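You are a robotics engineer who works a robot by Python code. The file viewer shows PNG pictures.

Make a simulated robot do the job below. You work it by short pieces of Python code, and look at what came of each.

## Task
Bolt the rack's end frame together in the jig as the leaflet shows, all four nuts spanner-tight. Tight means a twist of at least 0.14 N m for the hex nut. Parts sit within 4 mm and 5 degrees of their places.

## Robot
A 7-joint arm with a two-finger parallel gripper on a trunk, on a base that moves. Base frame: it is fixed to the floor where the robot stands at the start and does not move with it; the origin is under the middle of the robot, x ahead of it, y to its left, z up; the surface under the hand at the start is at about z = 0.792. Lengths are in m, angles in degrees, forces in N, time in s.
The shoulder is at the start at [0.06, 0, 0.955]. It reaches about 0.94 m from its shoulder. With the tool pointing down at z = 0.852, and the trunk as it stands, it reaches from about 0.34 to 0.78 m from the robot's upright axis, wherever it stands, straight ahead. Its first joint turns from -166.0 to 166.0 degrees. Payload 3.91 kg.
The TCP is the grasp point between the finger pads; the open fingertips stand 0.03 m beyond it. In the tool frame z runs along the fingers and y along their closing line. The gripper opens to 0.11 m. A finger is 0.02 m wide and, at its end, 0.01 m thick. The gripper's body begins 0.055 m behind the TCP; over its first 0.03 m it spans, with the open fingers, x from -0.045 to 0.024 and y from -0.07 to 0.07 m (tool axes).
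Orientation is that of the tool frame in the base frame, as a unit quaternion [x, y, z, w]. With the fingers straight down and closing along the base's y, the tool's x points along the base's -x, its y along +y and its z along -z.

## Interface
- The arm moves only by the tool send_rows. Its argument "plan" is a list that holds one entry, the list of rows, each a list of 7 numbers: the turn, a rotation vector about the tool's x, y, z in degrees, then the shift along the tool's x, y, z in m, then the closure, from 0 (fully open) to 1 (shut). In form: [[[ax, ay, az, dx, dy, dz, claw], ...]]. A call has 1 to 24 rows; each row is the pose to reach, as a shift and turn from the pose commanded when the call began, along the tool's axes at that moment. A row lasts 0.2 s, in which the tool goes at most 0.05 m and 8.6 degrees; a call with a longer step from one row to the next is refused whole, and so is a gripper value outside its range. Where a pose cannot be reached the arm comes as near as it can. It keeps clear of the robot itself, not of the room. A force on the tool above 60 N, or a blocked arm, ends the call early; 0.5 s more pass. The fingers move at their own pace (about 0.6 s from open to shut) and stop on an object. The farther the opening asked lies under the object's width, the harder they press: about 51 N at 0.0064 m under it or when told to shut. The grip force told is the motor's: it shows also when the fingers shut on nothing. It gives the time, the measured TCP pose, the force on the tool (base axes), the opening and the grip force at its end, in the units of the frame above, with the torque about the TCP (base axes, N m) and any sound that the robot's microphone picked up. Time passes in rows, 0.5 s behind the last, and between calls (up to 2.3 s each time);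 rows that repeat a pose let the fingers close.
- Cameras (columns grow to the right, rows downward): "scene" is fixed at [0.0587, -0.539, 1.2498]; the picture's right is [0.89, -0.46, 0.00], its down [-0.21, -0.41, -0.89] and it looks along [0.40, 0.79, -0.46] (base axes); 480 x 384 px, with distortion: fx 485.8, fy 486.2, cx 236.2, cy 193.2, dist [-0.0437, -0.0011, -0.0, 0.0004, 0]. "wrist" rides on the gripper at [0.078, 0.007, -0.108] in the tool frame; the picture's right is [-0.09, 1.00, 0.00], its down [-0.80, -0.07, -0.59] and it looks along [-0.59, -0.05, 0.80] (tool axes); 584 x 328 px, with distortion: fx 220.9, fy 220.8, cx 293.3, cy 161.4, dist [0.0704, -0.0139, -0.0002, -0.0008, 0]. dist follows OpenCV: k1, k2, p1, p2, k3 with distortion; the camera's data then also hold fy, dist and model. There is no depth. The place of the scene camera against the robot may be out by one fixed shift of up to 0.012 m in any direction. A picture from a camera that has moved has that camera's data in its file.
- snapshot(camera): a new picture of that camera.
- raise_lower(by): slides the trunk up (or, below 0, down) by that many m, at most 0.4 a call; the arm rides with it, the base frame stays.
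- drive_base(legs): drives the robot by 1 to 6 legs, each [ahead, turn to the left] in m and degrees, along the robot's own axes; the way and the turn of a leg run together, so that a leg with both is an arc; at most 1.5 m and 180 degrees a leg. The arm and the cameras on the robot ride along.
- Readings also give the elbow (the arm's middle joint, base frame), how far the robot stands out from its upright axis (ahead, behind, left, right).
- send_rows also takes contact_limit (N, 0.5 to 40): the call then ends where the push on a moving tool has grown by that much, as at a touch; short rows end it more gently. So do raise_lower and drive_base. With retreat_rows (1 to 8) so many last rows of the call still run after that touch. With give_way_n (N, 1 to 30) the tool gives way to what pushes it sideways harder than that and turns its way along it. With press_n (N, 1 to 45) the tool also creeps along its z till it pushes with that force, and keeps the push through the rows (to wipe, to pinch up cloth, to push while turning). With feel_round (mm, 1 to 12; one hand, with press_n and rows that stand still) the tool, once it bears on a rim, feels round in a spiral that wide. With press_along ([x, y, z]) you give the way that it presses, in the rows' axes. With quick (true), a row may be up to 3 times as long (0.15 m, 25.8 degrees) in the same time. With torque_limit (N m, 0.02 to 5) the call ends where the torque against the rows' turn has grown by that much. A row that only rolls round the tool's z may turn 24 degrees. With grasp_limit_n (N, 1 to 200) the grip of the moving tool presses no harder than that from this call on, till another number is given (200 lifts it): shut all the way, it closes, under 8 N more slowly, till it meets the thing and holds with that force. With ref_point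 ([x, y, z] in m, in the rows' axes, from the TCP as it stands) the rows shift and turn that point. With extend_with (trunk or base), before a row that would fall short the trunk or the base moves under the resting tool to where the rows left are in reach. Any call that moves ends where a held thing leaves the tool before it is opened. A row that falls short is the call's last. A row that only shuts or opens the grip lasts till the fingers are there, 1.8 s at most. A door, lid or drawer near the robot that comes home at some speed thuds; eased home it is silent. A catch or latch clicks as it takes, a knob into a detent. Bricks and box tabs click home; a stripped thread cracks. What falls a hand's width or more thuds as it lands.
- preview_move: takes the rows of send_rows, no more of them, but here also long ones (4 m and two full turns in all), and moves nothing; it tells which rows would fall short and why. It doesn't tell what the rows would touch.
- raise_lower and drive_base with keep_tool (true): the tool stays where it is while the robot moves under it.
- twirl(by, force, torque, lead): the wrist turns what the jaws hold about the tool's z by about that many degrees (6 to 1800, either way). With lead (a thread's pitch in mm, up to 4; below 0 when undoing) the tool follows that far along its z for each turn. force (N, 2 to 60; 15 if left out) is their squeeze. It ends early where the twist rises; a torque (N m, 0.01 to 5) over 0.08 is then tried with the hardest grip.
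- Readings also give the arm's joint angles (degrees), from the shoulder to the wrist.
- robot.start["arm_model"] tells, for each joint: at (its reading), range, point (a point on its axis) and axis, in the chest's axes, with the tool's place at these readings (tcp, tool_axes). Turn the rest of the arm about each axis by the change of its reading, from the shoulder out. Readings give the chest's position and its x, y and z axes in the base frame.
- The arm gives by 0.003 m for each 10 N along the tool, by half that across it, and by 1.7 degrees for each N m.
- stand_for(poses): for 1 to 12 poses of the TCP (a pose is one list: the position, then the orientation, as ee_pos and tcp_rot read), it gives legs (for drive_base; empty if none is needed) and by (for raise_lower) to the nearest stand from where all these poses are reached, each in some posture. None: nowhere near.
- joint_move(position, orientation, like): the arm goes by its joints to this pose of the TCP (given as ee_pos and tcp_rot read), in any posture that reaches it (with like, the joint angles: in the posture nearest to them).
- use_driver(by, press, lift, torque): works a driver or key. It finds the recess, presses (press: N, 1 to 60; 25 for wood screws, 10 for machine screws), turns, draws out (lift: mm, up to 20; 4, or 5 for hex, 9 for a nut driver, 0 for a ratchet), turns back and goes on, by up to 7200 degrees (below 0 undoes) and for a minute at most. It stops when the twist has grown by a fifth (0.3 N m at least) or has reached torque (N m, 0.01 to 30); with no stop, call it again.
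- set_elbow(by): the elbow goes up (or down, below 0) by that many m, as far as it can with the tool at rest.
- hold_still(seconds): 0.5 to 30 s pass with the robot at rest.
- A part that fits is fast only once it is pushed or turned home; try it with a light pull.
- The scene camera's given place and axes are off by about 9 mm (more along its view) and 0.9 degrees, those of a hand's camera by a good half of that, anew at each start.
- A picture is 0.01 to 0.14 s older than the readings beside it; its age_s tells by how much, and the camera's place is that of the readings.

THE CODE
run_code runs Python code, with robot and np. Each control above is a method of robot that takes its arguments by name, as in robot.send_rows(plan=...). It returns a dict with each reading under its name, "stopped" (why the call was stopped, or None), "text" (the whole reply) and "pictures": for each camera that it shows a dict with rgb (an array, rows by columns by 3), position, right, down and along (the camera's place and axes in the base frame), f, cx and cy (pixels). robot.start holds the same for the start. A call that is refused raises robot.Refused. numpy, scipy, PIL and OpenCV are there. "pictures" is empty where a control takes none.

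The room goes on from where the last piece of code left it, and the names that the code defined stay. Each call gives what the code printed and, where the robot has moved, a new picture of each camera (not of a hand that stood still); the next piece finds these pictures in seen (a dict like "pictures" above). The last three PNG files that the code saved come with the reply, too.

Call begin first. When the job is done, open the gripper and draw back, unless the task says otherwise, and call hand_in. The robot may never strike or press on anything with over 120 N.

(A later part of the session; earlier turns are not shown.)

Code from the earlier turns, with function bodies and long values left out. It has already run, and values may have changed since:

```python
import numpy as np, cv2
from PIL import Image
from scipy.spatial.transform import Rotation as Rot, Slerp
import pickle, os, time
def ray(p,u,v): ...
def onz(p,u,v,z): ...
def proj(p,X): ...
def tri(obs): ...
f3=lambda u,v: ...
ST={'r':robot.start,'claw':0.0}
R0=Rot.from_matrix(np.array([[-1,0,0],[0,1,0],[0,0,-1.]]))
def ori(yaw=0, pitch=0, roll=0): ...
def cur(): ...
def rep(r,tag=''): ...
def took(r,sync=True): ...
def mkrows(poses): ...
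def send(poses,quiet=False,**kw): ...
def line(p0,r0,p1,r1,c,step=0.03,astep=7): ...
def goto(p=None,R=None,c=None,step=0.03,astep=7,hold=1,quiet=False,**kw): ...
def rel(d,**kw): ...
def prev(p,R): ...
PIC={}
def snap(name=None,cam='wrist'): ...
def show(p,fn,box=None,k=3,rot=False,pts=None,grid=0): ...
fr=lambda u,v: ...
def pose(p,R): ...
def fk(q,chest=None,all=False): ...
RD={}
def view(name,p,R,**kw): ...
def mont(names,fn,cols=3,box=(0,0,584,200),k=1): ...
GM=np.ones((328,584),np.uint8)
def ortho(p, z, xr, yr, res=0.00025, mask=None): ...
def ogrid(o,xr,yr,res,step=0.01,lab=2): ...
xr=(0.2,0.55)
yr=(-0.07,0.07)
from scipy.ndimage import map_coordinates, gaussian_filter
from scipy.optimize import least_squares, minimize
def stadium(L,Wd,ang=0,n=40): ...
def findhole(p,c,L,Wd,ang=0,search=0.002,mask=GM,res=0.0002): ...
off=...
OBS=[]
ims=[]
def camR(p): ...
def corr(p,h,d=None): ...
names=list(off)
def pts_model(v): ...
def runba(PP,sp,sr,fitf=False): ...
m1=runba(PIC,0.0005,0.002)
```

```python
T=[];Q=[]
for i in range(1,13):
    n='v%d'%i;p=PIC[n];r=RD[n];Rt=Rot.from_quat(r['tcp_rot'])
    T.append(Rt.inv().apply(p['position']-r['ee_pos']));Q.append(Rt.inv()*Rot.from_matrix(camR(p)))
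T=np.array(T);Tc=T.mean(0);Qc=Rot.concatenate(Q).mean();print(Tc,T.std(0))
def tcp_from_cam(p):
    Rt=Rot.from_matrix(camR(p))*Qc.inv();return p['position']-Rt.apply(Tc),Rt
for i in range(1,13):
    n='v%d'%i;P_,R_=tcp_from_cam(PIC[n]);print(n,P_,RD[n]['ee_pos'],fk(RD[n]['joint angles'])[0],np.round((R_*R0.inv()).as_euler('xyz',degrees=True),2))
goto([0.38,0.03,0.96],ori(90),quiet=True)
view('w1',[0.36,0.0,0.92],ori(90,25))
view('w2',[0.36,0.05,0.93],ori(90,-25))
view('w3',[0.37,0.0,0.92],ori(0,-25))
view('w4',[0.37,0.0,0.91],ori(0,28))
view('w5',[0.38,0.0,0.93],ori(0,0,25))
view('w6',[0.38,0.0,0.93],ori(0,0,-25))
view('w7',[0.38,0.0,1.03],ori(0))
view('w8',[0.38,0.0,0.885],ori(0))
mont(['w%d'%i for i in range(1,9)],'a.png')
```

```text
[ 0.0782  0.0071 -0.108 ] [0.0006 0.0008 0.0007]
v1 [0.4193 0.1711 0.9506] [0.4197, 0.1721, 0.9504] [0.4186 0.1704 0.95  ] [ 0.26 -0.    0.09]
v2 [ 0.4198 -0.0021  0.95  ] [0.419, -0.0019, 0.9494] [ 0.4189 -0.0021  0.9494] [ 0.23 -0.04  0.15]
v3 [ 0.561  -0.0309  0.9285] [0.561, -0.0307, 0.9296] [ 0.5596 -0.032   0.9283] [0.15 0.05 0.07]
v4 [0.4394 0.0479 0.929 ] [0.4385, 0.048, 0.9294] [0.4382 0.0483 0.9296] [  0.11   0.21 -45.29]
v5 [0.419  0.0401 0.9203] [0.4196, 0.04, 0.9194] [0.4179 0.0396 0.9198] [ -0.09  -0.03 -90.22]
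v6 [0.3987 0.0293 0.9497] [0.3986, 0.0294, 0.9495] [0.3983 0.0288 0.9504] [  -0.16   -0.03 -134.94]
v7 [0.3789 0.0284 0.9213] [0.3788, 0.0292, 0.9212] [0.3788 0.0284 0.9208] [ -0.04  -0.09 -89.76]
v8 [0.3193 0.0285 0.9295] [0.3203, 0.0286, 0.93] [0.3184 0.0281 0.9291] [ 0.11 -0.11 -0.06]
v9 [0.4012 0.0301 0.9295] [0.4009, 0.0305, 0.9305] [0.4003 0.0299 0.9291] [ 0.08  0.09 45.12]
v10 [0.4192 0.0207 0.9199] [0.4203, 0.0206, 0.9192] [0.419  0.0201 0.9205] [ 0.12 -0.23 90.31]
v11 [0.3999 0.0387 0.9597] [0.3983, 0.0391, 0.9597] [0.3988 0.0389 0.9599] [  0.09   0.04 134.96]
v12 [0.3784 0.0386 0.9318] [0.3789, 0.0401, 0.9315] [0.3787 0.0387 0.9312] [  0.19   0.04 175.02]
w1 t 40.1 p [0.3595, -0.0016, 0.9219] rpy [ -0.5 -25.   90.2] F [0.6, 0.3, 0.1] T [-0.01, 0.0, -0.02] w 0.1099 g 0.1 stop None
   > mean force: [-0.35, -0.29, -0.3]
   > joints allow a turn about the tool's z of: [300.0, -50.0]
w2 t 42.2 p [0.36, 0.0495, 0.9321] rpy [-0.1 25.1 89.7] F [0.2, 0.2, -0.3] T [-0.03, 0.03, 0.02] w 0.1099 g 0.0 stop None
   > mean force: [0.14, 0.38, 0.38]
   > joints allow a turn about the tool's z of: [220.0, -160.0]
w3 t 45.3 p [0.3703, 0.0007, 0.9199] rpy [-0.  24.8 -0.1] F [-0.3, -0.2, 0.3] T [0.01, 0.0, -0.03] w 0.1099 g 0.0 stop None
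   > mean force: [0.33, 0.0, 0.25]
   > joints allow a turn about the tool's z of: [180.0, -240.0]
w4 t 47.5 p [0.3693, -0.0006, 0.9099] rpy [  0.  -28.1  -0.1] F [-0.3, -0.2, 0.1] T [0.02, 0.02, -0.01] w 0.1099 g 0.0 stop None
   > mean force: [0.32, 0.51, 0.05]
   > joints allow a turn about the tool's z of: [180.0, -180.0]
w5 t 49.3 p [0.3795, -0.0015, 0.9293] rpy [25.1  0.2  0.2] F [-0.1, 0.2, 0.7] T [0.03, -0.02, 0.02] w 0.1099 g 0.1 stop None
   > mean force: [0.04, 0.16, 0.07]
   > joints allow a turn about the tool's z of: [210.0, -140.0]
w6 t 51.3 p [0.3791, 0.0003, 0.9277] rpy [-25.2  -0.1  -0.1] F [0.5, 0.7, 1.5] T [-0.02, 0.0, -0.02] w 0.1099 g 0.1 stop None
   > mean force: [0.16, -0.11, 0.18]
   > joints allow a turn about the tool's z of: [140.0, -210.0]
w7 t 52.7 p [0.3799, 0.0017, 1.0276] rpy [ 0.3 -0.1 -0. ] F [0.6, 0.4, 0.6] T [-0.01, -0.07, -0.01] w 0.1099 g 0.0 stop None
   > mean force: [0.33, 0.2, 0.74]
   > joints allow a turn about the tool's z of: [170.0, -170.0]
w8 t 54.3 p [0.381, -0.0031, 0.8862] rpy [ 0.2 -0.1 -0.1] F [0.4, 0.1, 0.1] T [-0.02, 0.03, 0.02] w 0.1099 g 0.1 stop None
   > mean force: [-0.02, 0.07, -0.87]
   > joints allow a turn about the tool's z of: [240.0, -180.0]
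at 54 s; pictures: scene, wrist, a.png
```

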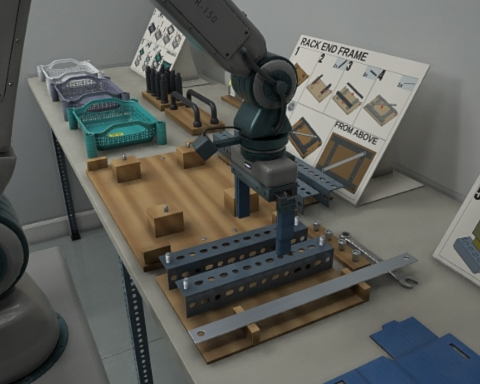

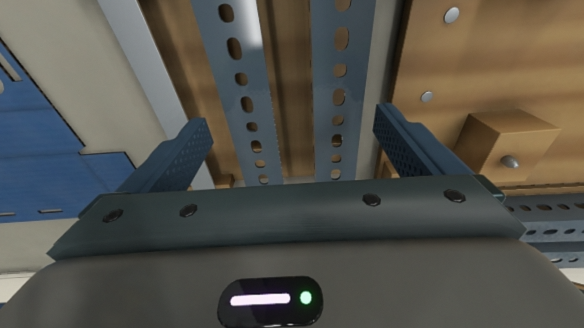

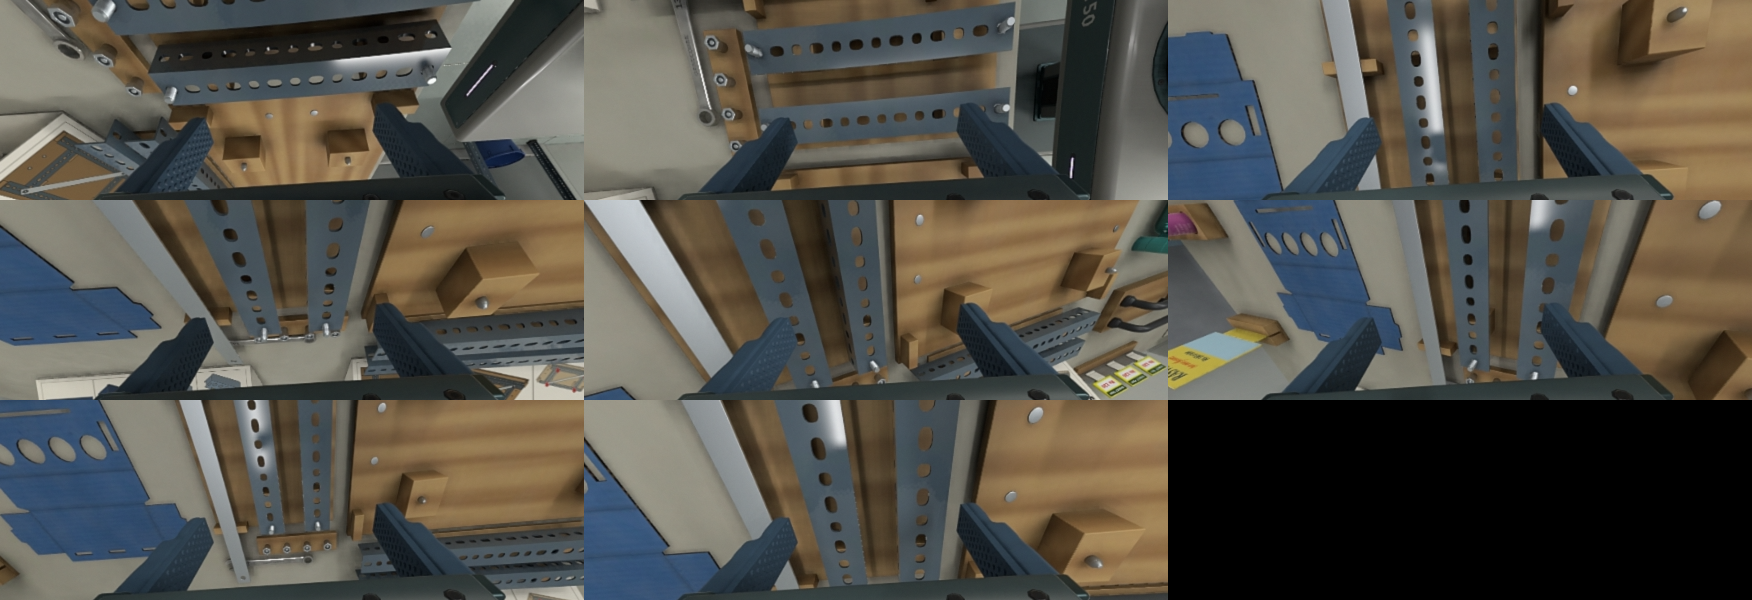

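```python
h=m1.x[:7].copy();h[6]=0
P=pts_model(m1.x[7:16])
for n in ['w%d'%i for i in range(1,9)]:
    q=corr(PIC[n],h)
    for key,c in P.items():
        k=key[1];Lh=0.0135 if k%2 else (0.009 if k in(0,8) else 0.0105)
        f=findhole(q,c,Lh-0.0003,0.0087,search=0.003)
        if f is not None: OBS.append((n,key,f[1],f[2],f[3]))
    names.append(n)
m2=runba(PIC,0.0005,0.001)
print(np.round(m2.x[16:].reshape(-1,6)*np.array([0.5]*3+[0.057]*3),2))
m3=runba(PIC,0.0005,0.001,True)
```

```text
rms px 0.19331574572269122 cost 127.81541787671094 h [1.7118 7.0403 6.2109] [ 0.1863  0.1671 -0.2331] -6.91689118989299e-20 
 sd [0.3344 0.4898 0.676 ] [0.0718 0.0915 0.1096] 
 [ 0.3556  0.0333  0.828   0.0004  0.3556 -0.0369  0.8279 -0.0005  0.0191] [0.0002 0.0002 0.0007 0.0024 0.0003 0.0003 0.0007 0.0024 0.0001]
[[ 0.02  0.02  0.22 -0.02  0.01  0.01]
 [-0.31  0.14 -0.1   0.    0.02  0.02]
 [-0.22  0.24  0.94  0.01  0.   -0.06]
 [-0.24 -0.7  -0.18 -0.    0.02  0.01]
 [ 0.23 -0.39  0.9  -0.03  0.01  0.02]
 [ 0.45 -0.11 -0.53 -0.   -0.02  0.03]
 [ 0.1  -0.18  0.06 -0.02  0.    0.06]
 [-0.05 -0.28 -0.17 -0.02  0.    0.01]
 [ 0.35 -0.59  0.08 -0.02 -0.   -0.02]
 [-0.74  0.57 -0.51  0.02  0.01 -0.06]
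 [ 0.44  0.87 -0.32  0.02 -0.    0.  ]
 [-1.07 -0.07  0.36  0.01  0.    0.02]
 [ 0.33  0.2   0.46  0.01 -0.01  0.  ]
 [ 0.09  0.42  0.13  0.02 -0.    0.01]
 [-0.59  0.02  0.23  0.01 -0.    0.03]
 [-1.64  0.47 -0.5   0.03  0.04 -0.12]
 [ 0.49 -0.38 -0.08 -0.01 -0.    0.01]
 [ 0.17  0.24  0.05  0.01 -0.01  0.  ]
 [ 0.39 -0.33 -0.55 -0.01  0.02 -0.03]]
rms px 0.1932823550631978 cost 127.81365767188245 h [1.7126 7.0421 6.2341] [ 0.1865  0.1669 -0.2331] -0.00012380327662749204 
 sd [0.3347 0.4907 0.7805] [0.0718 0.0915 0.1096] 
 [ 0.3556  0.0333  0.828   0.0004  0.3556 -0.0369  0.8279 -0.0005  0.0191] [0.0002 0.0002 0.0007 0.0024 0.0003 0.0003 0.0007 0.0024 0.0001]
at 54 s; pictures: none, as the robot has not moved
```

```python
H=m2.x[:6].copy()
def cam(p): return corr(PIC[p] if isinstance(p,str) else p,H)
# camera in tool frame
_Rc=Qc.as_matrix();CT_p=Tc+_Rc@H[:3];CT_R=_Rc@Rot.from_rotvec(H[3:]).as_matrix()
print(CT_p,CT_R.T)
def toolcam(p):
    q=dict(PIC[p] if isinstance(p,str) else p);q['position']=CT_p;q['right'],q['down'],q['along']=CT_R.T;return q
def camat(p,P,R):
    q=dict(PIC[p] if isinstance(p,str) else p);q['position']=np.array(P)+R.apply(CT_p);q['right'],q['down'],q['along']=(R.as_matrix()@CT_R).T;return q
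pts=[[x,y,z] for x in(-.01,.01) for y in(-.055,.055) for z in(0.03,0.0,-0.03)]
show(PIC['v3'],'a.png',box=(120,80,460,220),k=5,pts=proj(toolcam('v3'),pts),grid=20)
goto([0.38,0.0,0.94],ori(0),quiet=True)
view('j1',[0.29,0.17,0.90],ori(0))
view('j2',[0.43,0.17,0.90],ori(0))
view('j3',[0.36,0.17,0.91],ori(90))
view('j4',[0.36,0.44,0.91],ori(90))
view('j5',[0.43,0.44,0.90],ori(0))
view('j6',[0.29,0.44,0.90],ori(0))
view('j7',[0.36,0.44,0.91],ori(-90))
view('j8',[0.36,0.17,0.91],ori(-90))
view('j9',[0.55,0.22,0.93],ori(0))
view('j10',[0.55,0.40,0.93],ori(0))
view('j11',[0.55,0.31,0.98],ori(0))
mont(['j%d'%i for i in range(1,12)],'b.png')
```

```text
[ 0.0688  0.008  -0.1072] [[-0.0826  0.9966 -0.0001]
 [-0.8033 -0.0666 -0.5919]
 [-0.5898 -0.0488  0.806 ]]
j1 t 57.2 p [0.2908, 0.1682, 0.9029] rpy [ 0.1  0.  -0.1] F [0.0, -0.2, 0.2] T [0.0, 0.03, -0.03] w 0.1099 g 0.1 stop None
   > mean force: [-0.23, 0.31, 0.06]
   > joints allow a turn about the tool's z of: [140.0, -200.0]
j2 t 58.8 p [0.4322, 0.168, 0.9023] rpy [0.2 0.1 0. ] F [-0.1, -0.3, 0.4] T [-0.01, -0.02, 0.03] w 0.1099 g 0.0 stop None
   > mean force: [0.71, -0.1, 0.17]
   > joints allow a turn about the tool's z of: [200.0, -250.0]
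j3 t 61.9 p [0.359, 0.1691, 0.9105] rpy [ 0.   0.  90.2] F [0.0, 0.5, 0.4] T [-0.02, -0.02, 0.02] w 0.1099 g 0.1 stop None
   > mean force: [-0.16, -0.04, 0.15]
   > joints allow a turn about the tool's z of: [240.0, -170.0]
j4 t 64.3 p [0.3586, 0.4417, 0.9102] rpy [ 0.1  0.1 90.2] F [-0.5, 0.3, 0.2] T [-0.01, 0.01, 0.03] w 0.1099 g 0.0 stop None
   > mean force: [0.28, 0.29, 0.19]
   > joints allow a turn about the tool's z of: [250.0, -170.0]
j5 t 67.3 p [0.4298, 0.4391, 0.8998] rpy [0.2 0.1 0.1] F [0.0, 0.0, -0.1] T [-0.01, 0.02, 0.0] w 0.1099 g 0.0 stop None
   > mean force: [-0.41, 0.22, 0.02]
   > joints allow a turn about the tool's z of: [150.0, -250.0]
j6 t 68.9 p [0.288, 0.4392, 0.8992] rpy [0.2 0.1 0.2] F [-0.5, 1.5, -0.3] T [-0.01, 0.0, -0.01] w 0.1099 g 0.0 stop None
   > mean force: [-0.62, 0.28, -0.22]
   > joints allow a turn about the tool's z of: [160.0, -280.0]
j7 t 72.0 p [0.36, 0.4411, 0.9107] rpy [ -0.1  -0.2 -90. ] F [0.3, -0.9, 0.6] T [-0.01, 0.03, 0.02] w 0.1099 g 0.0 stop None
   > mean force: [0.23, 0.31, -0.02]
   > joints allow a turn about the tool's z of: [70.0, -350.0]
j8 t 74.4 p [0.363, 0.1726, 0.9099] rpy [  0.1   0.1 -89.8] F [0.5, -0.8, 0.0] T [-0.02, 0.01, -0.02] w 0.1099 g 0.0 stop None
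   > mean force: [0.08, -0.65, -0.36]
   > joints allow a turn about the tool's z of: [120.0, -290.0]
j9 t 77.5 p [0.5511, 0.2199, 0.9322] rpy [0.  0.2 0.1] F [-0.3, 0.2, 0.3] T [0.01, -0.03, 0.01] w 0.1099 g 0.1 stop None
   > mean force: [0.4, 0.33, -0.18]
   > joints allow a turn about the tool's z of: [180.0, -220.0]
j10 t 79.3 p [0.5527, 0.4001, 0.9314] rpy [0.  0.2 0.1] F [-0.5, -0.4, -0.6] T [0.0, 0.0, -0.02] w 0.1099 g 0.0 stop None
   > mean force: [0.11, 0.72, 0.73]
   > joints allow a turn about the tool's z of: [150.0, -220.0]
j11 t 80.7 p [0.5552, 0.3092, 0.9813] rpy [0.  0.2 0.1] F [0.1, 1.2, 0.1] T [-0.01, 0.02, 0.01] w 0.1099 g 0.0 stop None
   > mean force: [-0.28, -0.07, 0.47]
   > joints allow a turn about the tool's z of: [160.0, -220.0]
at 81 s; pictures: scene, wrist, a.png, b.png
```

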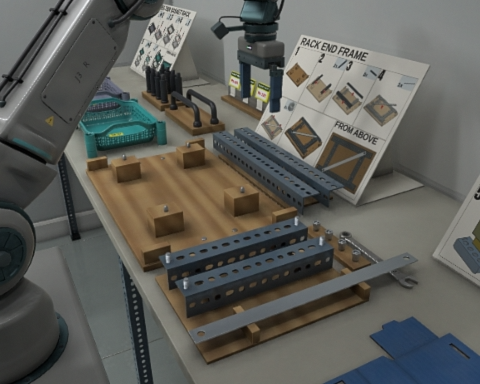

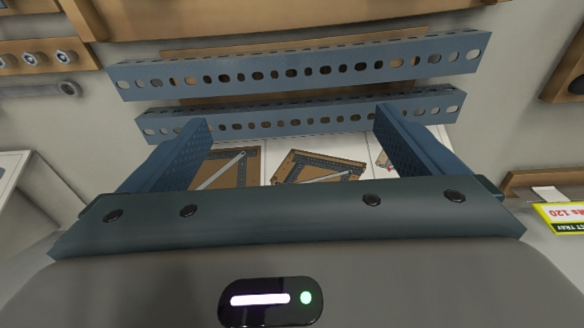

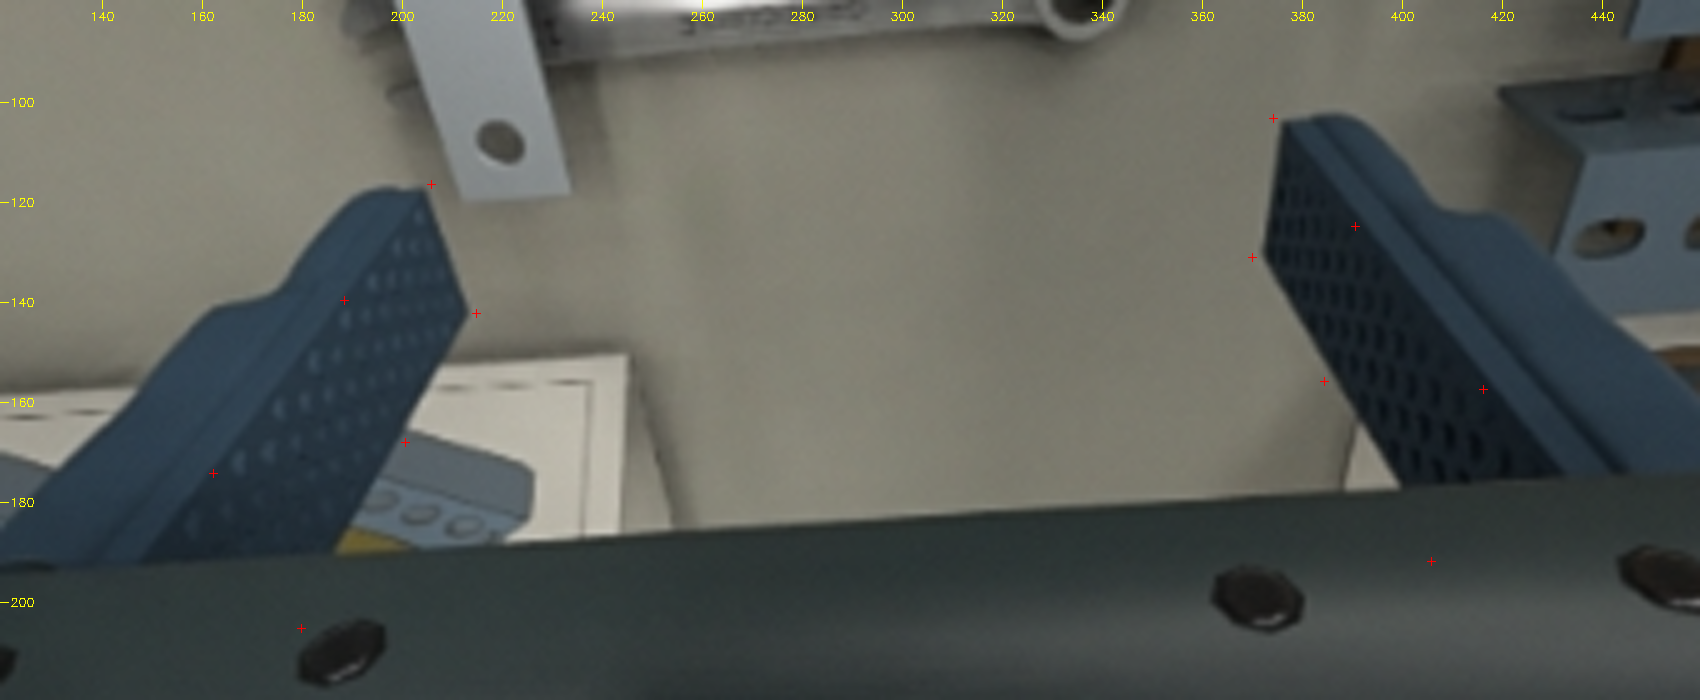

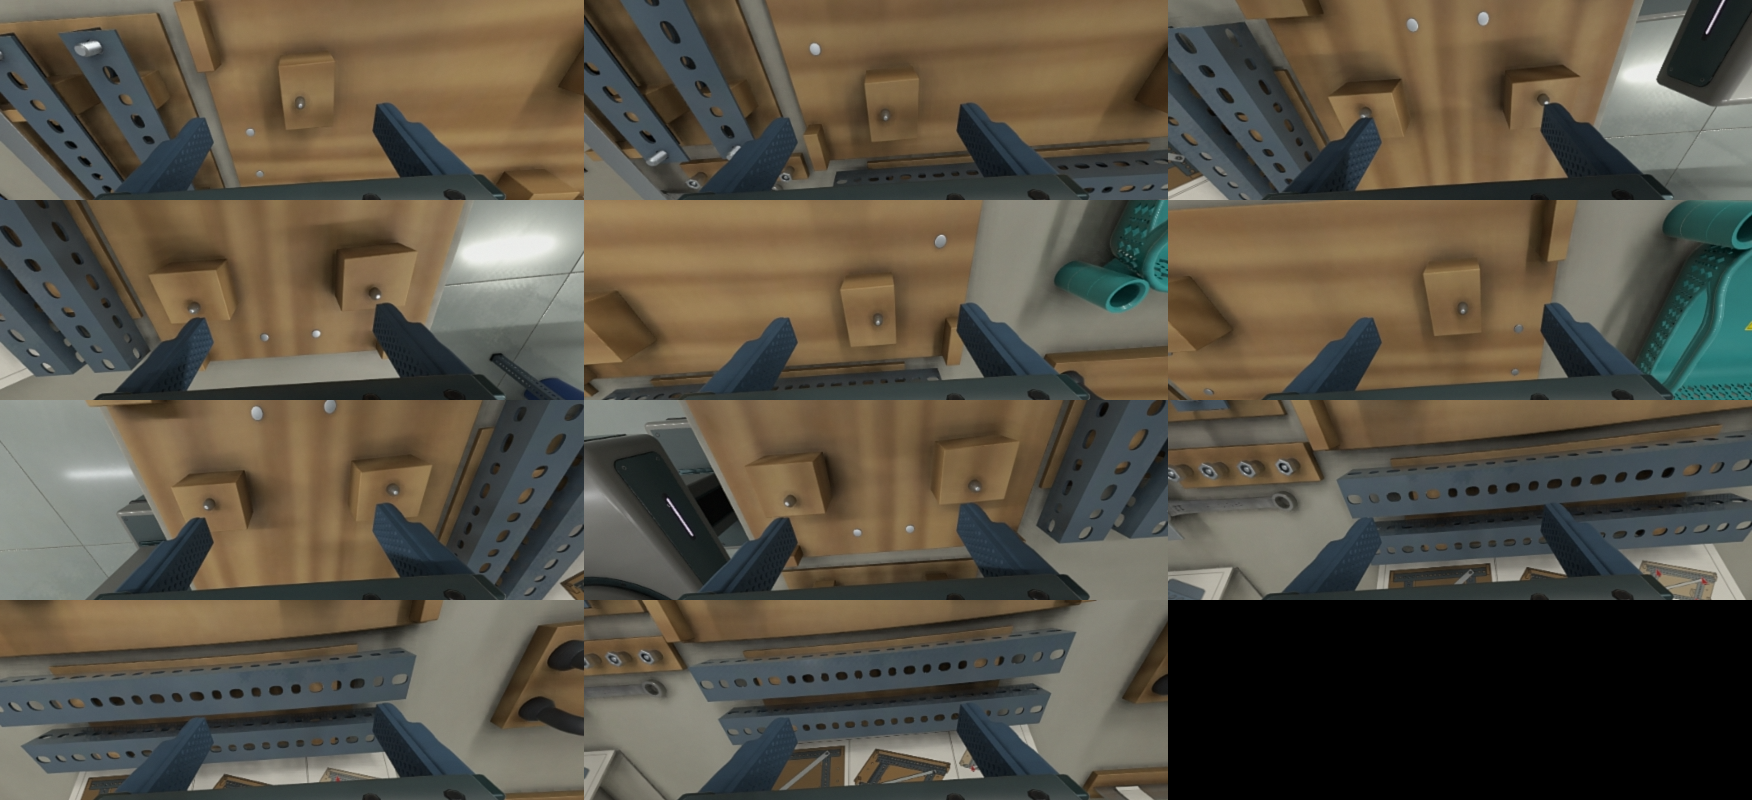

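```python
def otile(n,z,c,hw,res=0.0002,mask=None,marks=None,step=0.005,lab=2):
    if np.isscalar(hw):hw=(hw,hw)
    xr=(c[0]-hw[0],c[0]+hw[0]);yr=(c[1]-hw[1],c[1]+hw[1])
    q=cam(n) if isinstance(n,str) else n
    o=ogrid(ortho(q,z,xr,yr,res,mask),xr,yr,res,step,lab)
    if isinstance(n,str):cv2.putText(o,n,(o.shape[1]-50,o.shape[0]-8),0,0.5,(0,255,255),1)
    for m in (marks or []):
        ctr=(int(round((yr[1]-m[1])/res*16)),int(round((xr[1]-m[0])/res*16)))
        if len(m)>2: cv2.circle(o,ctr,int(m[2]/res*16),(255,0,0),1,cv2.LINE_AA,4)
        else: cv2.drawMarker(o,(ctr[0]//16,ctr[1]//16),(255,0,0),cv2.MARKER_CROSS,9,1)
    return o
def grid(ims,fn,cols):
    hh=max(i.shape[0] for i in ims);ww=max(i.shape[1] for i in ims)
    ims=[np.pad(i,((0,hh-i.shape[0]+2),(0,ww-i.shape[1]+2),(0,0))) for i in ims]
    while len(ims)%cols: ims.append(ims[0]*0)
    Image.fromarray(np.vstack([np.hstack(ims[i:i+cols]) for i in range(0,len(ims),cols)])).save(fn)
ims=[]
for c,ns in [((0.28,0.175),('j1','j3','j8','v8')),((0.43,0.175),('j2','j3','j8','v2')),((0.28,0.44),('j6','j4','j7')),((0.43,0.44),('j5','j4','j7'))]:
    for n in ns: ims.append(otile(n,0.827,c,0.04))
    if len(ns)==3: ims.append(ims[0]*0)
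grid(ims,'a.png',4)
grid([otile(n,0.83,(0.57,0.31),(0.08,0.21),0.0003,step=0.01) for n in ('j9','j10','j11')],'b.png',1)
```

```text
at 81 s; pictures: a.png, b.png
```

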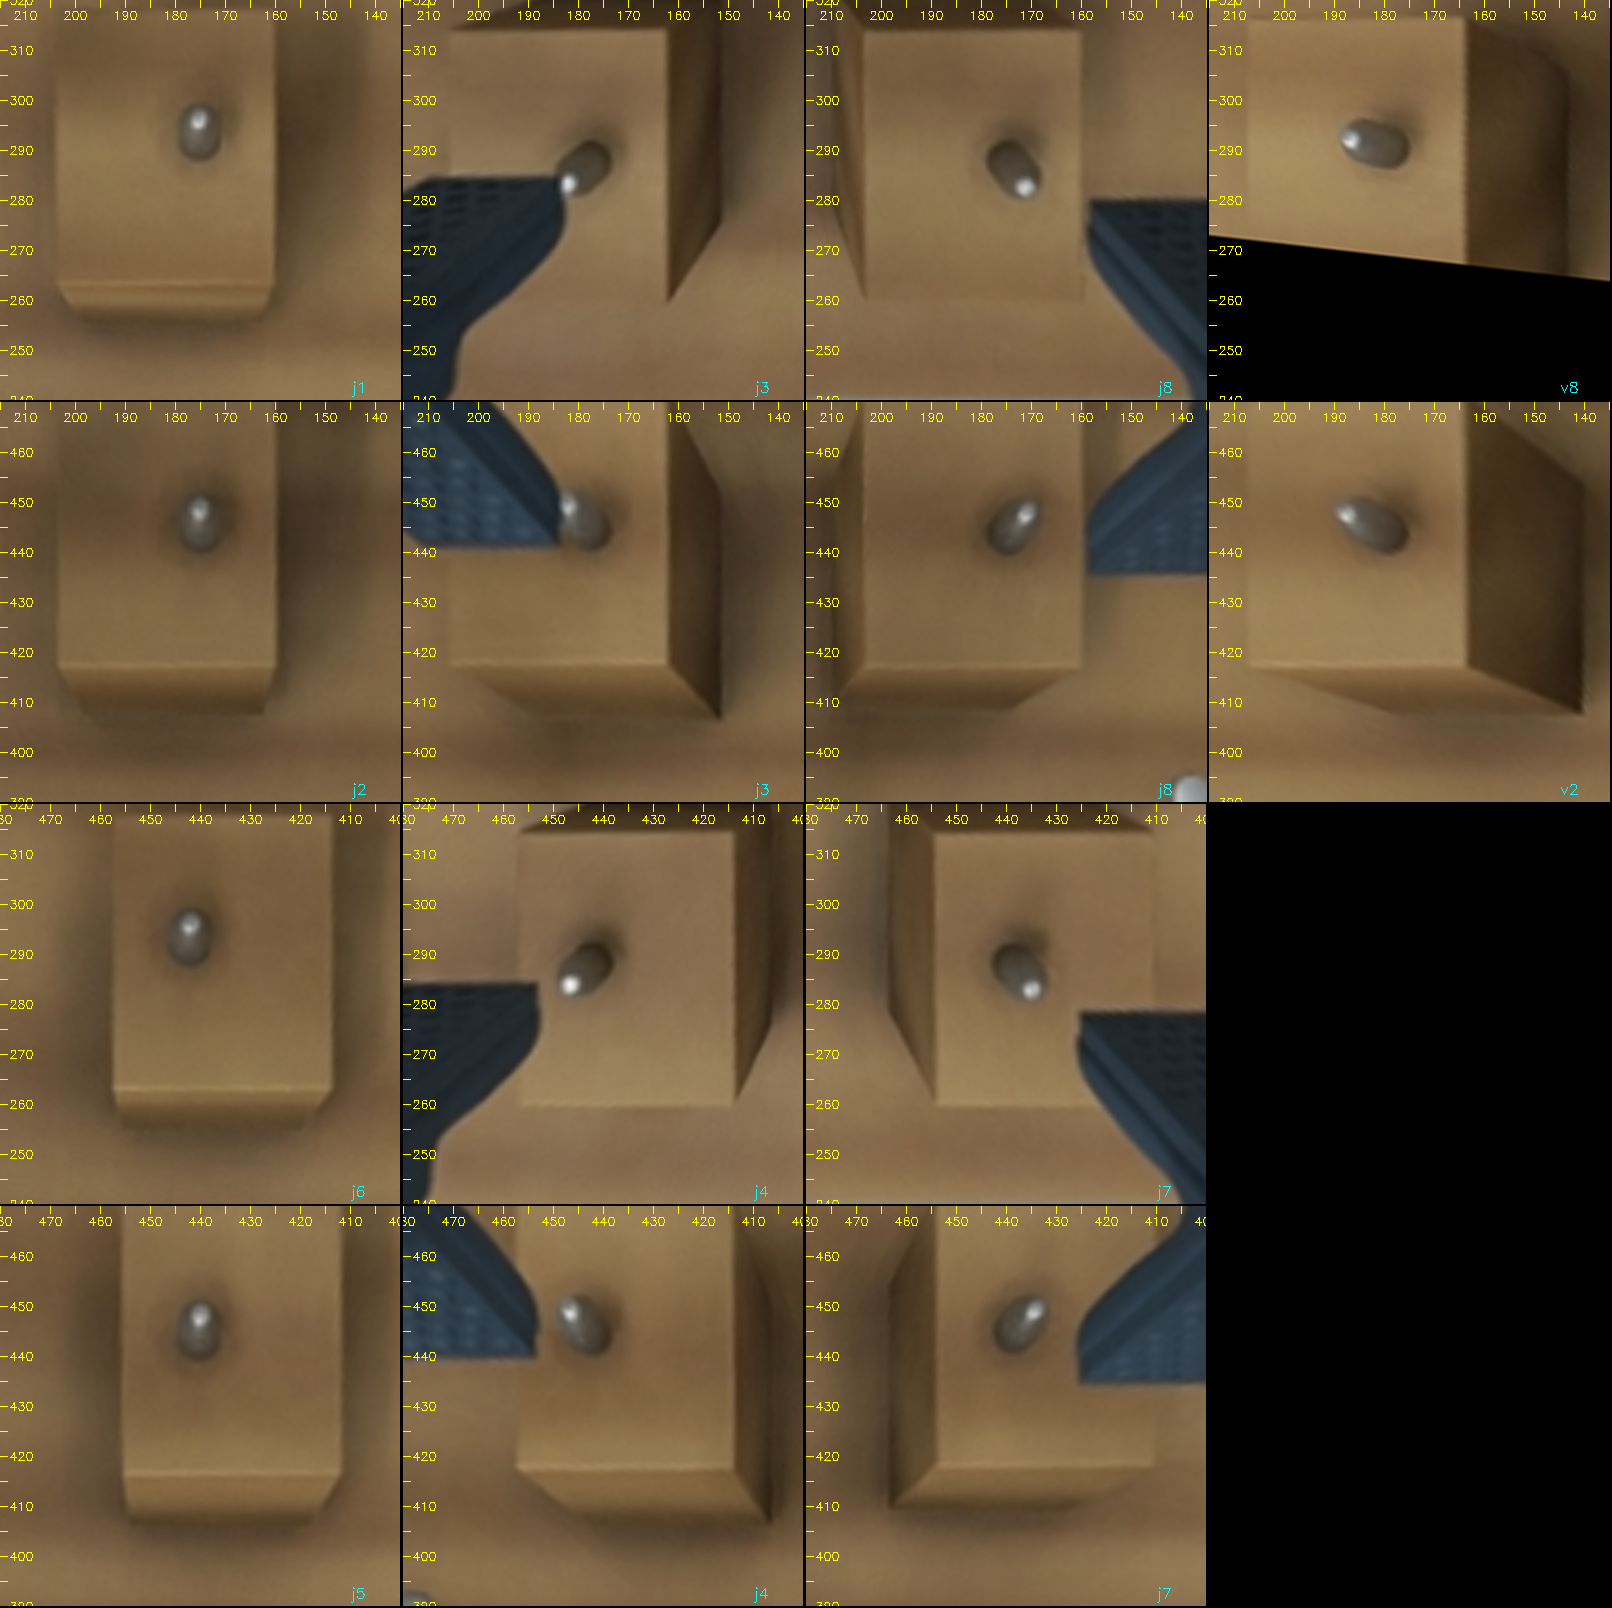

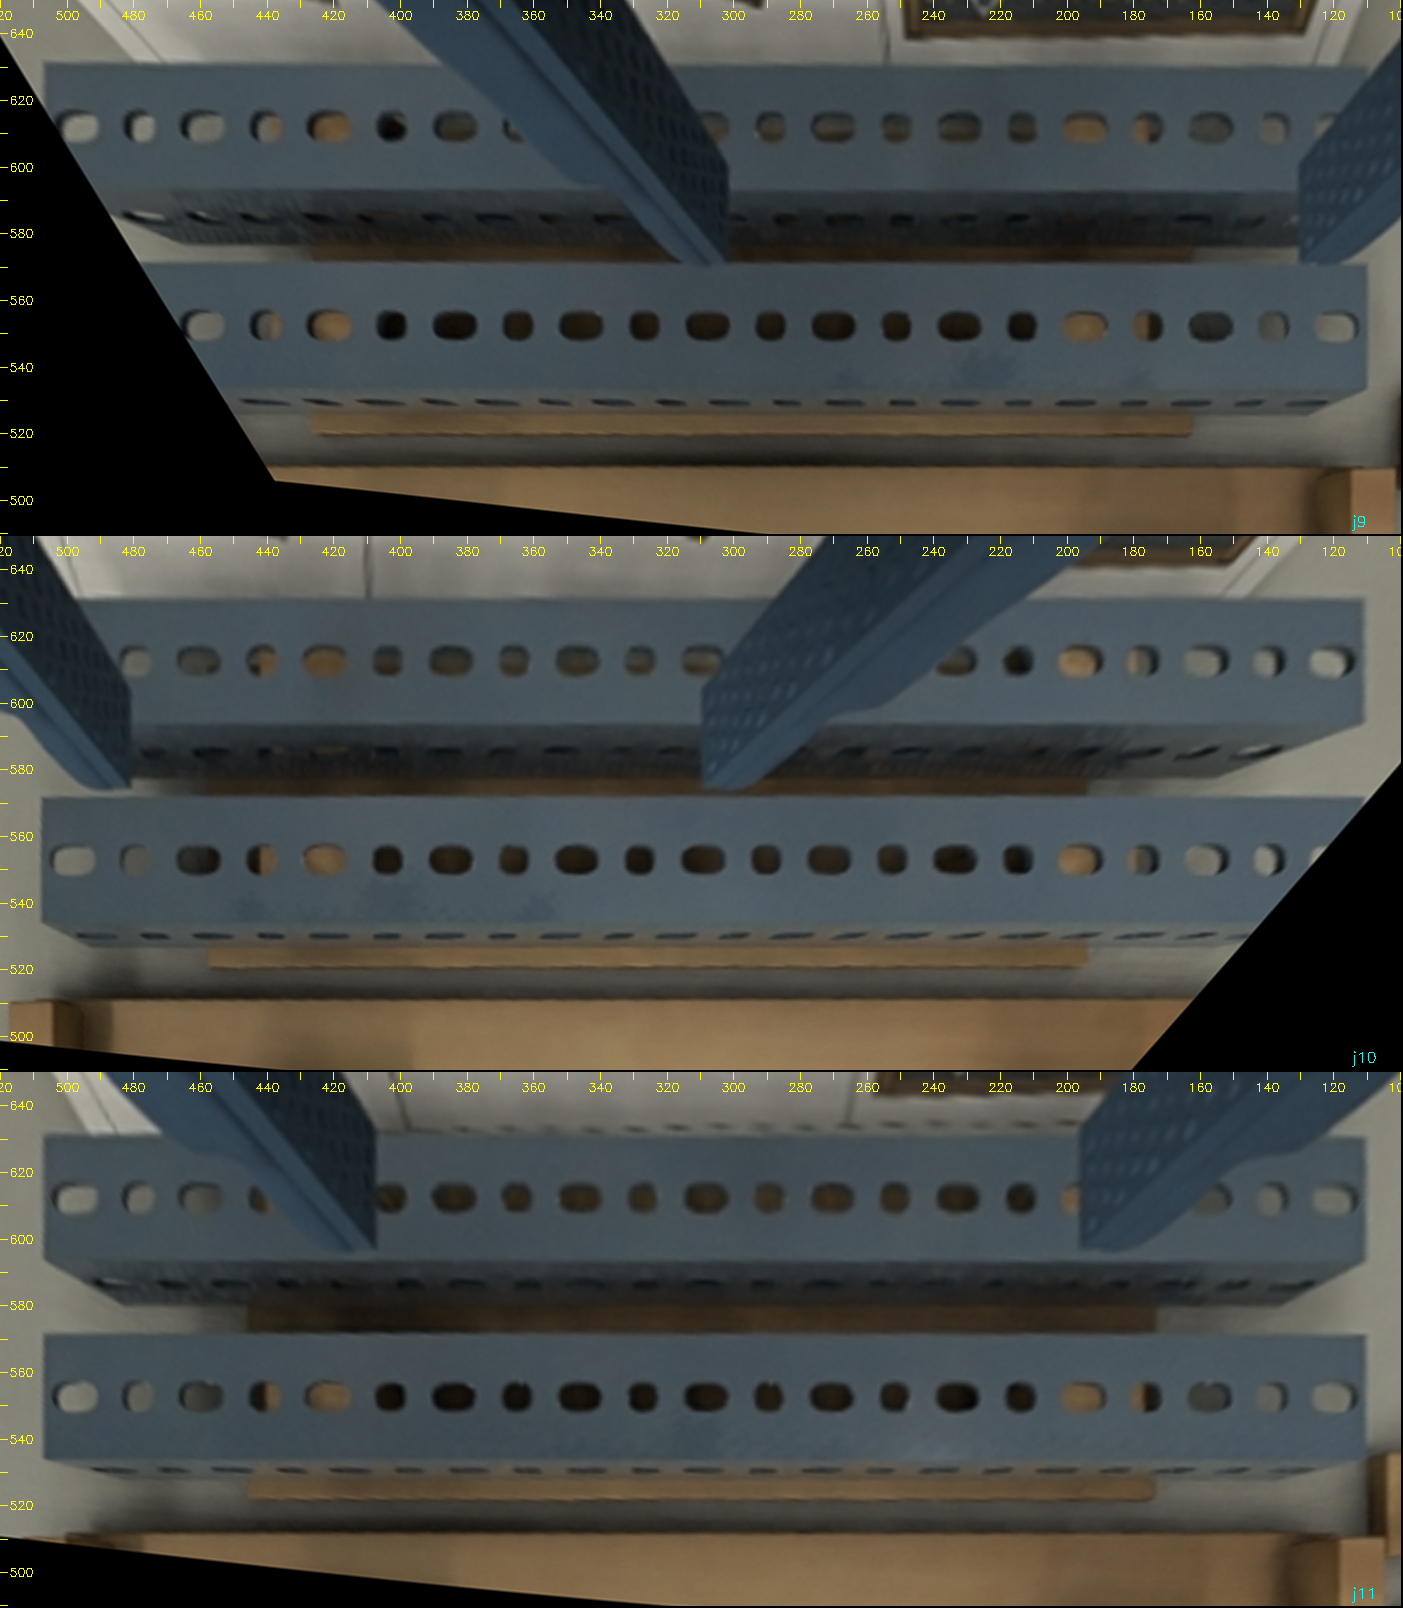

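```python
ims=[]
pins={'nr':(0.2900,0.1752),'fr':(0.4424,0.1752),'nl':(0.2900,0.4412),'fl':(0.4424,0.4412)}
for k,ns in [('nr',('j1','j3','j8','v8','v12')),('fr',('j2','j3','j8','v2','v1')),('nl',('j6','j4','j7')),('fl',('j5','j4','j7'))]:
    c=pins[k]
    for n in ns: ims.append(otile(n,0.8306,c,0.016,0.0001,marks=[(*c,0.0042)],step=0.002,lab=5))
    if len(ns)==3: ims+= [ims[0]*0]*2
grid(ims,'a.png',5)
def fitrail(views,c,ang,ks,z,shape,search=0.002,mask=GM,fixz=False,verbose=True):
    ob=[]
    u=np.array([np.cos(ang),np.sin(ang)])
    for q in views:
        for k in ks:
            f=findhole(q,[c[0]+u[0]*k*0.01905,c[1]+u[1]*k*0.01905,z],shape(k),0.0087,ang,search,mask)
            if f is not None: ob.append((q,k,f[1]))
    def res(v):
        zz=z if fixz else v[3]
        return np.concatenate([proj(q,[v[0]+np.cos(v[2])*k*0.01905,v[1]+np.sin(v[2])*k*0.01905,zz])[0]-uv for q,k,uv in ob]+[[(v[3]-z)*1]])
    m=least_squares(res,[c[0],c[1],ang,z],loss='soft_l1',f_scale=0.3,x_scale=[1e-3,1e-3,1e-2,1e-3])
    if verbose:print('n',len(ob),'c',m.x[:2],'ang',np.degrees(m.x[2]).round(2),'z',m.x[3].round(4),'rms',m.fun.std().round(2))
    return m.x,ob
LS=lambda k:0.0132 if k%2==0 else 0.0095
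SS=lambda k:0.0132 if k%2 else 0.0095
for x in(0.552,0.612):
    for n in('j9','j10','j11'): fitrail([cam(n)],(x,0.3083),np.pi/2,range(-10,11),0.831,LS)
```

```text
n 18 c [0.5529 0.3086] ang 89.96 z 0.8284 rms 0.12
n 19 c [0.5534 0.3085] ang 90.03 z 0.8285 rms 0.19
n 21 c [0.553  0.3084] ang 89.98 z 0.8282 rms 0.16
n 14 c [0.613  0.3086] ang 89.91 z 0.8286 rms 0.11
n 14 c [0.6136 0.3085] ang 89.92 z 0.8285 rms 0.21
n 13 c [0.6129 0.3083] ang 89.99 z 0.8288 rms 0.18
at 81 s; pictures: a.png
```

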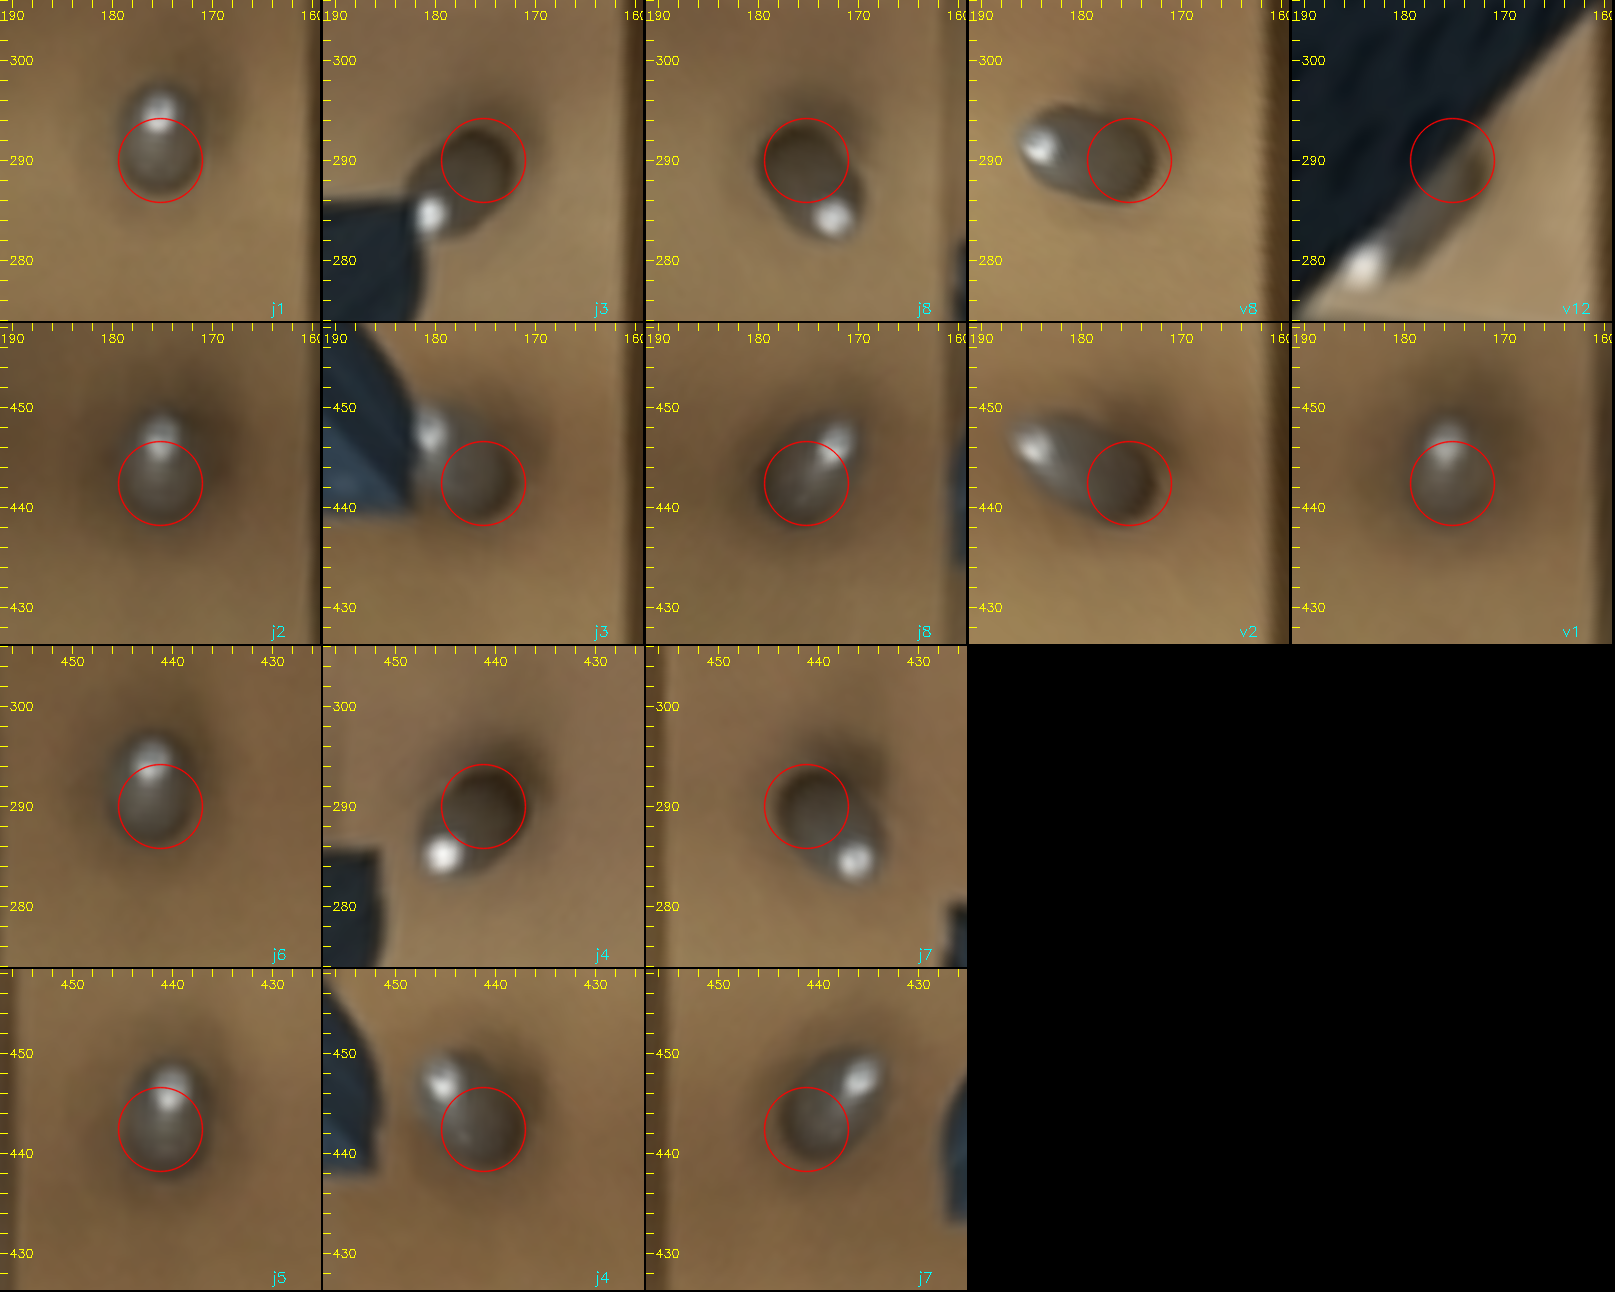

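```python
ns=[n for n in RD]
Qs=np.array([RD[n]['joint angles'] for n in ns]);CH=np.array([RD[n]['chest position'] for n in ns]);print(CH.mean(0),CH.std(0))
E=np.array([RD[n]['ee_pos'] for n in ns]);Cc=np.array([tcp_from_cam(PIC[n])[0] for n in ns])
chm=CH.mean(0)
F=np.array([fk(q,chm)[0] for q in Qs])
print('E-C',(E-Cc).mean(0)*1e3,(E-Cc).std(0)*1e3);print('E-F',(E-F).mean(0)*1e3,(E-F).std(0)*1e3);print('C-F',(Cc-F).mean(0)*1e3,(Cc-F).std(0)*1e3)
RE=Rot.from_quat([RD[n]['tcp_rot'] for n in ns]);RC=Rot.concatenate([tcp_from_cam(PIC[n])[1] for n in ns]);RF=Rot.from_matrix([fk(q,chm)[1] for q in Qs])
for t,a,b in(('EC',RE,RC),('EF',RE,RF),('CF',RC,RF)):
    d=(a*b.inv()).as_rotvec(degrees=True);print(t,d.mean(0),d.std(0))
D=m2.x[16:].reshape(-1,6)[:,:3]*0.0005
idx=[ns.index(n) for n in names];B=Cc[idx]+D
for t,a in(('E',E),('C',Cc),('F',F),('EC',(E+Cc)/2),('ECF',(E+Cc+F)/3)):print(t,(a[idx]-B).mean(0)*1e3,(a[idx]-B).std(0)*1e3)
print(np.round((CH-chm)[:12]*1e3,1))
```

```text
[-0.0617 -0.0002  0.9548] [0.0001 0.0001 0.0001]
E-C [0.0963 0.5078 0.0816] [0.9519 0.5209 0.5764]
E-F [0.8825 0.504  0.1618] [0.6768 0.6043 0.6617]
C-F [ 0.7862 -0.0038  0.0802] [0.5739 0.4993 0.535 ]
EC [0.003  0.0024 0.0159] [0.0833 0.0664 0.077 ]
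EF [-0.0051  0.0035 -0.0149] [0.0609 0.0816 0.0801]
CF [-0.0081  0.001  -0.0309] [0.0616 0.0693 0.0721]
E [-0.0331  0.4645  0.0711] [0.5578 0.3282 0.6759]
C [ 0.0948 -0.008  -0.025 ] [0.5562 0.4006 0.4241]
F [-0.6581  0.0491  0.0436] [0.281  0.3025 0.3901]
EC [0.0309 0.2282 0.023 ] [0.3234 0.3018 0.4752]
ECF [-0.1988  0.1685  0.0299] [0.2396 0.2411 0.372 ]
[[ 0.   0.1 -0. ]
 [ 0.   0.2 -0. ]
 [ 0.1 -0.1 -0.1]
 [ 0.1 -0.  -0.1]
 [ 0.  -0.  -0.1]
 [ 0.  -0.1 -0.1]
 [ 0.  -0.  -0.1]
 [ 0.1 -0.  -0.1]
 [ 0.  -0.  -0.1]
 [-0.1  0.1 -0.1]
 [ 0.  -0.  -0.1]
 [ 0.  -0.  -0.1]]
at 81 s; pictures: none, as the robot has not moved
```

```python
def fuse(r,p=None):
    ch=np.array(r['chest position'])
    if np.linalg.norm(ch-chm)<0.0007: ch=chm
    Pf,Rf=fk(r['joint angles'],ch);Pf=Pf+[0.00075,0,0]
    Pe=np.array(r['ee_pos'])-[0,0.0005,0]
    Rs=[Rot.from_matrix(Rf),Rot.from_quat(r['tcp_rot'])]
    if p is None: return 0.65*Pf+0.35*Pe,Rot.concatenate(Rs).mean()
    Pc,Rc=tcp_from_cam(p)
    return 0.5*Pf+0.25*Pe+0.25*Pc,Rot.concatenate(Rs+[Rc]).mean()
def cam(n):
    if isinstance(n,str) and n in RD: return camat(PIC[n],*fuse(RD[n],PIC[n]))
    return corr(PIC[n] if isinstance(n,str) else n,H)
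def rpy(R): return np.round((R*R0.inv()).as_euler('xyz',degrees=True),2)
LOG=[]
def look(name='last',wait=0.5,quiet=False):
    r=robot.hold_still(seconds=wait);ST['r']=r
    PIC[name]=snap();RD[name]={k:v for k,v in r.items() if k!='pictures'}
    P_,R_=fuse(r,PIC[name]);ST['est']=(P_,R_);LOG.append((RD[name],tcp_from_cam(PIC[name])))
    if not quiet: print(name,'est',P_,rpy(R_),'F',r.get('mean force'),'T',r['ft_torque'],'w',r['gripper_width'],'g',r['grip_force'])
    return P_,R_
def settle(P,R,name='last',tol=0.0003,atol=0.1,n=4,c=None,usez=True,**kw):
    P=np.array(P,float)
    for i in range(n+1):
        Pm,Rm=look(name,quiet=True)
        e=P-Pm;er=(R*Rm.inv())
        if not usez:e[2]=0
        if (np.abs(e).max()<tol and np.degrees(er.magnitude())<atol) or i==n:break
        goto(ST['cmd'][0]+e*0.9,Rot.from_rotvec(er.as_rotvec()*0.9)*ST['cmd'][1],quiet=True,hold=1,**kw)
    r=ST['r'];print('settled',i,Pm,rpy(Rm),'err mm',np.round(e*1e3,2),'F',r.get('mean force'),'T',r['ft_torque'],'w',r['gripper_width'])
    return Pm,Rm
def W2C(w): return float(np.clip(1-w/0.11,0,1))
ims=[]
pins={'nr':(0.2900,0.1753),'fr':(0.4424,0.1753),'nl':(0.2900,0.4414),'fl':(0.4424,0.4414)}
for k,ns in [('nr',('j1','j3','j8','v8')),('fr',('j2','j3','j8','v2')),('nl',('j6','j4','j7')),('fl',('j5','j4','j7'))]:
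    c=pins[k]
    for n in ns: ims.append(otile(n,0.8312,c,0.016,0.0001,marks=[(*c,0.0041)],step=0.002,lab=5))
    if len(ns)==3: ims+= [ims[0]*0]
grid(ims,'a.png',4)
goto([0.45,0.15,0.98],ori(0),quiet=True)
goto([0.3556,0.0333,0.89],ori(0),c=W2C(0.056))
settle([0.3556,0.0333,0.89],ori(0),'a0')
fitrail([cam('a0')],(0.3556,0.0333),0,range(-5,6),0.828,SS,mask=None)
```

```text
t 84.3 p [0.3535, 0.0329, 0.8885] rpy [0.1 0.2 0.1] F [-0.7, -0.5, -0.5] T [0.0, -0.01, 0.01] w 0.056 g 0.0 stop None
   > joints allow a turn about the tool's z of: [230.0, -180.0]
settled 4 [0.3551 0.0336 0.8902] [ 0.48 -0.13  0.11] err mm [ 0.52 -0.27 -0.16] F [0.52, -0.13, 0.08] T [0.02, 0.01, 0.01] w 0.056
n 9 c [0.3559 0.0336] ang 0.09 z 0.828 rms 0.36
at 89 s; pictures: scene, wrist, a.png
```

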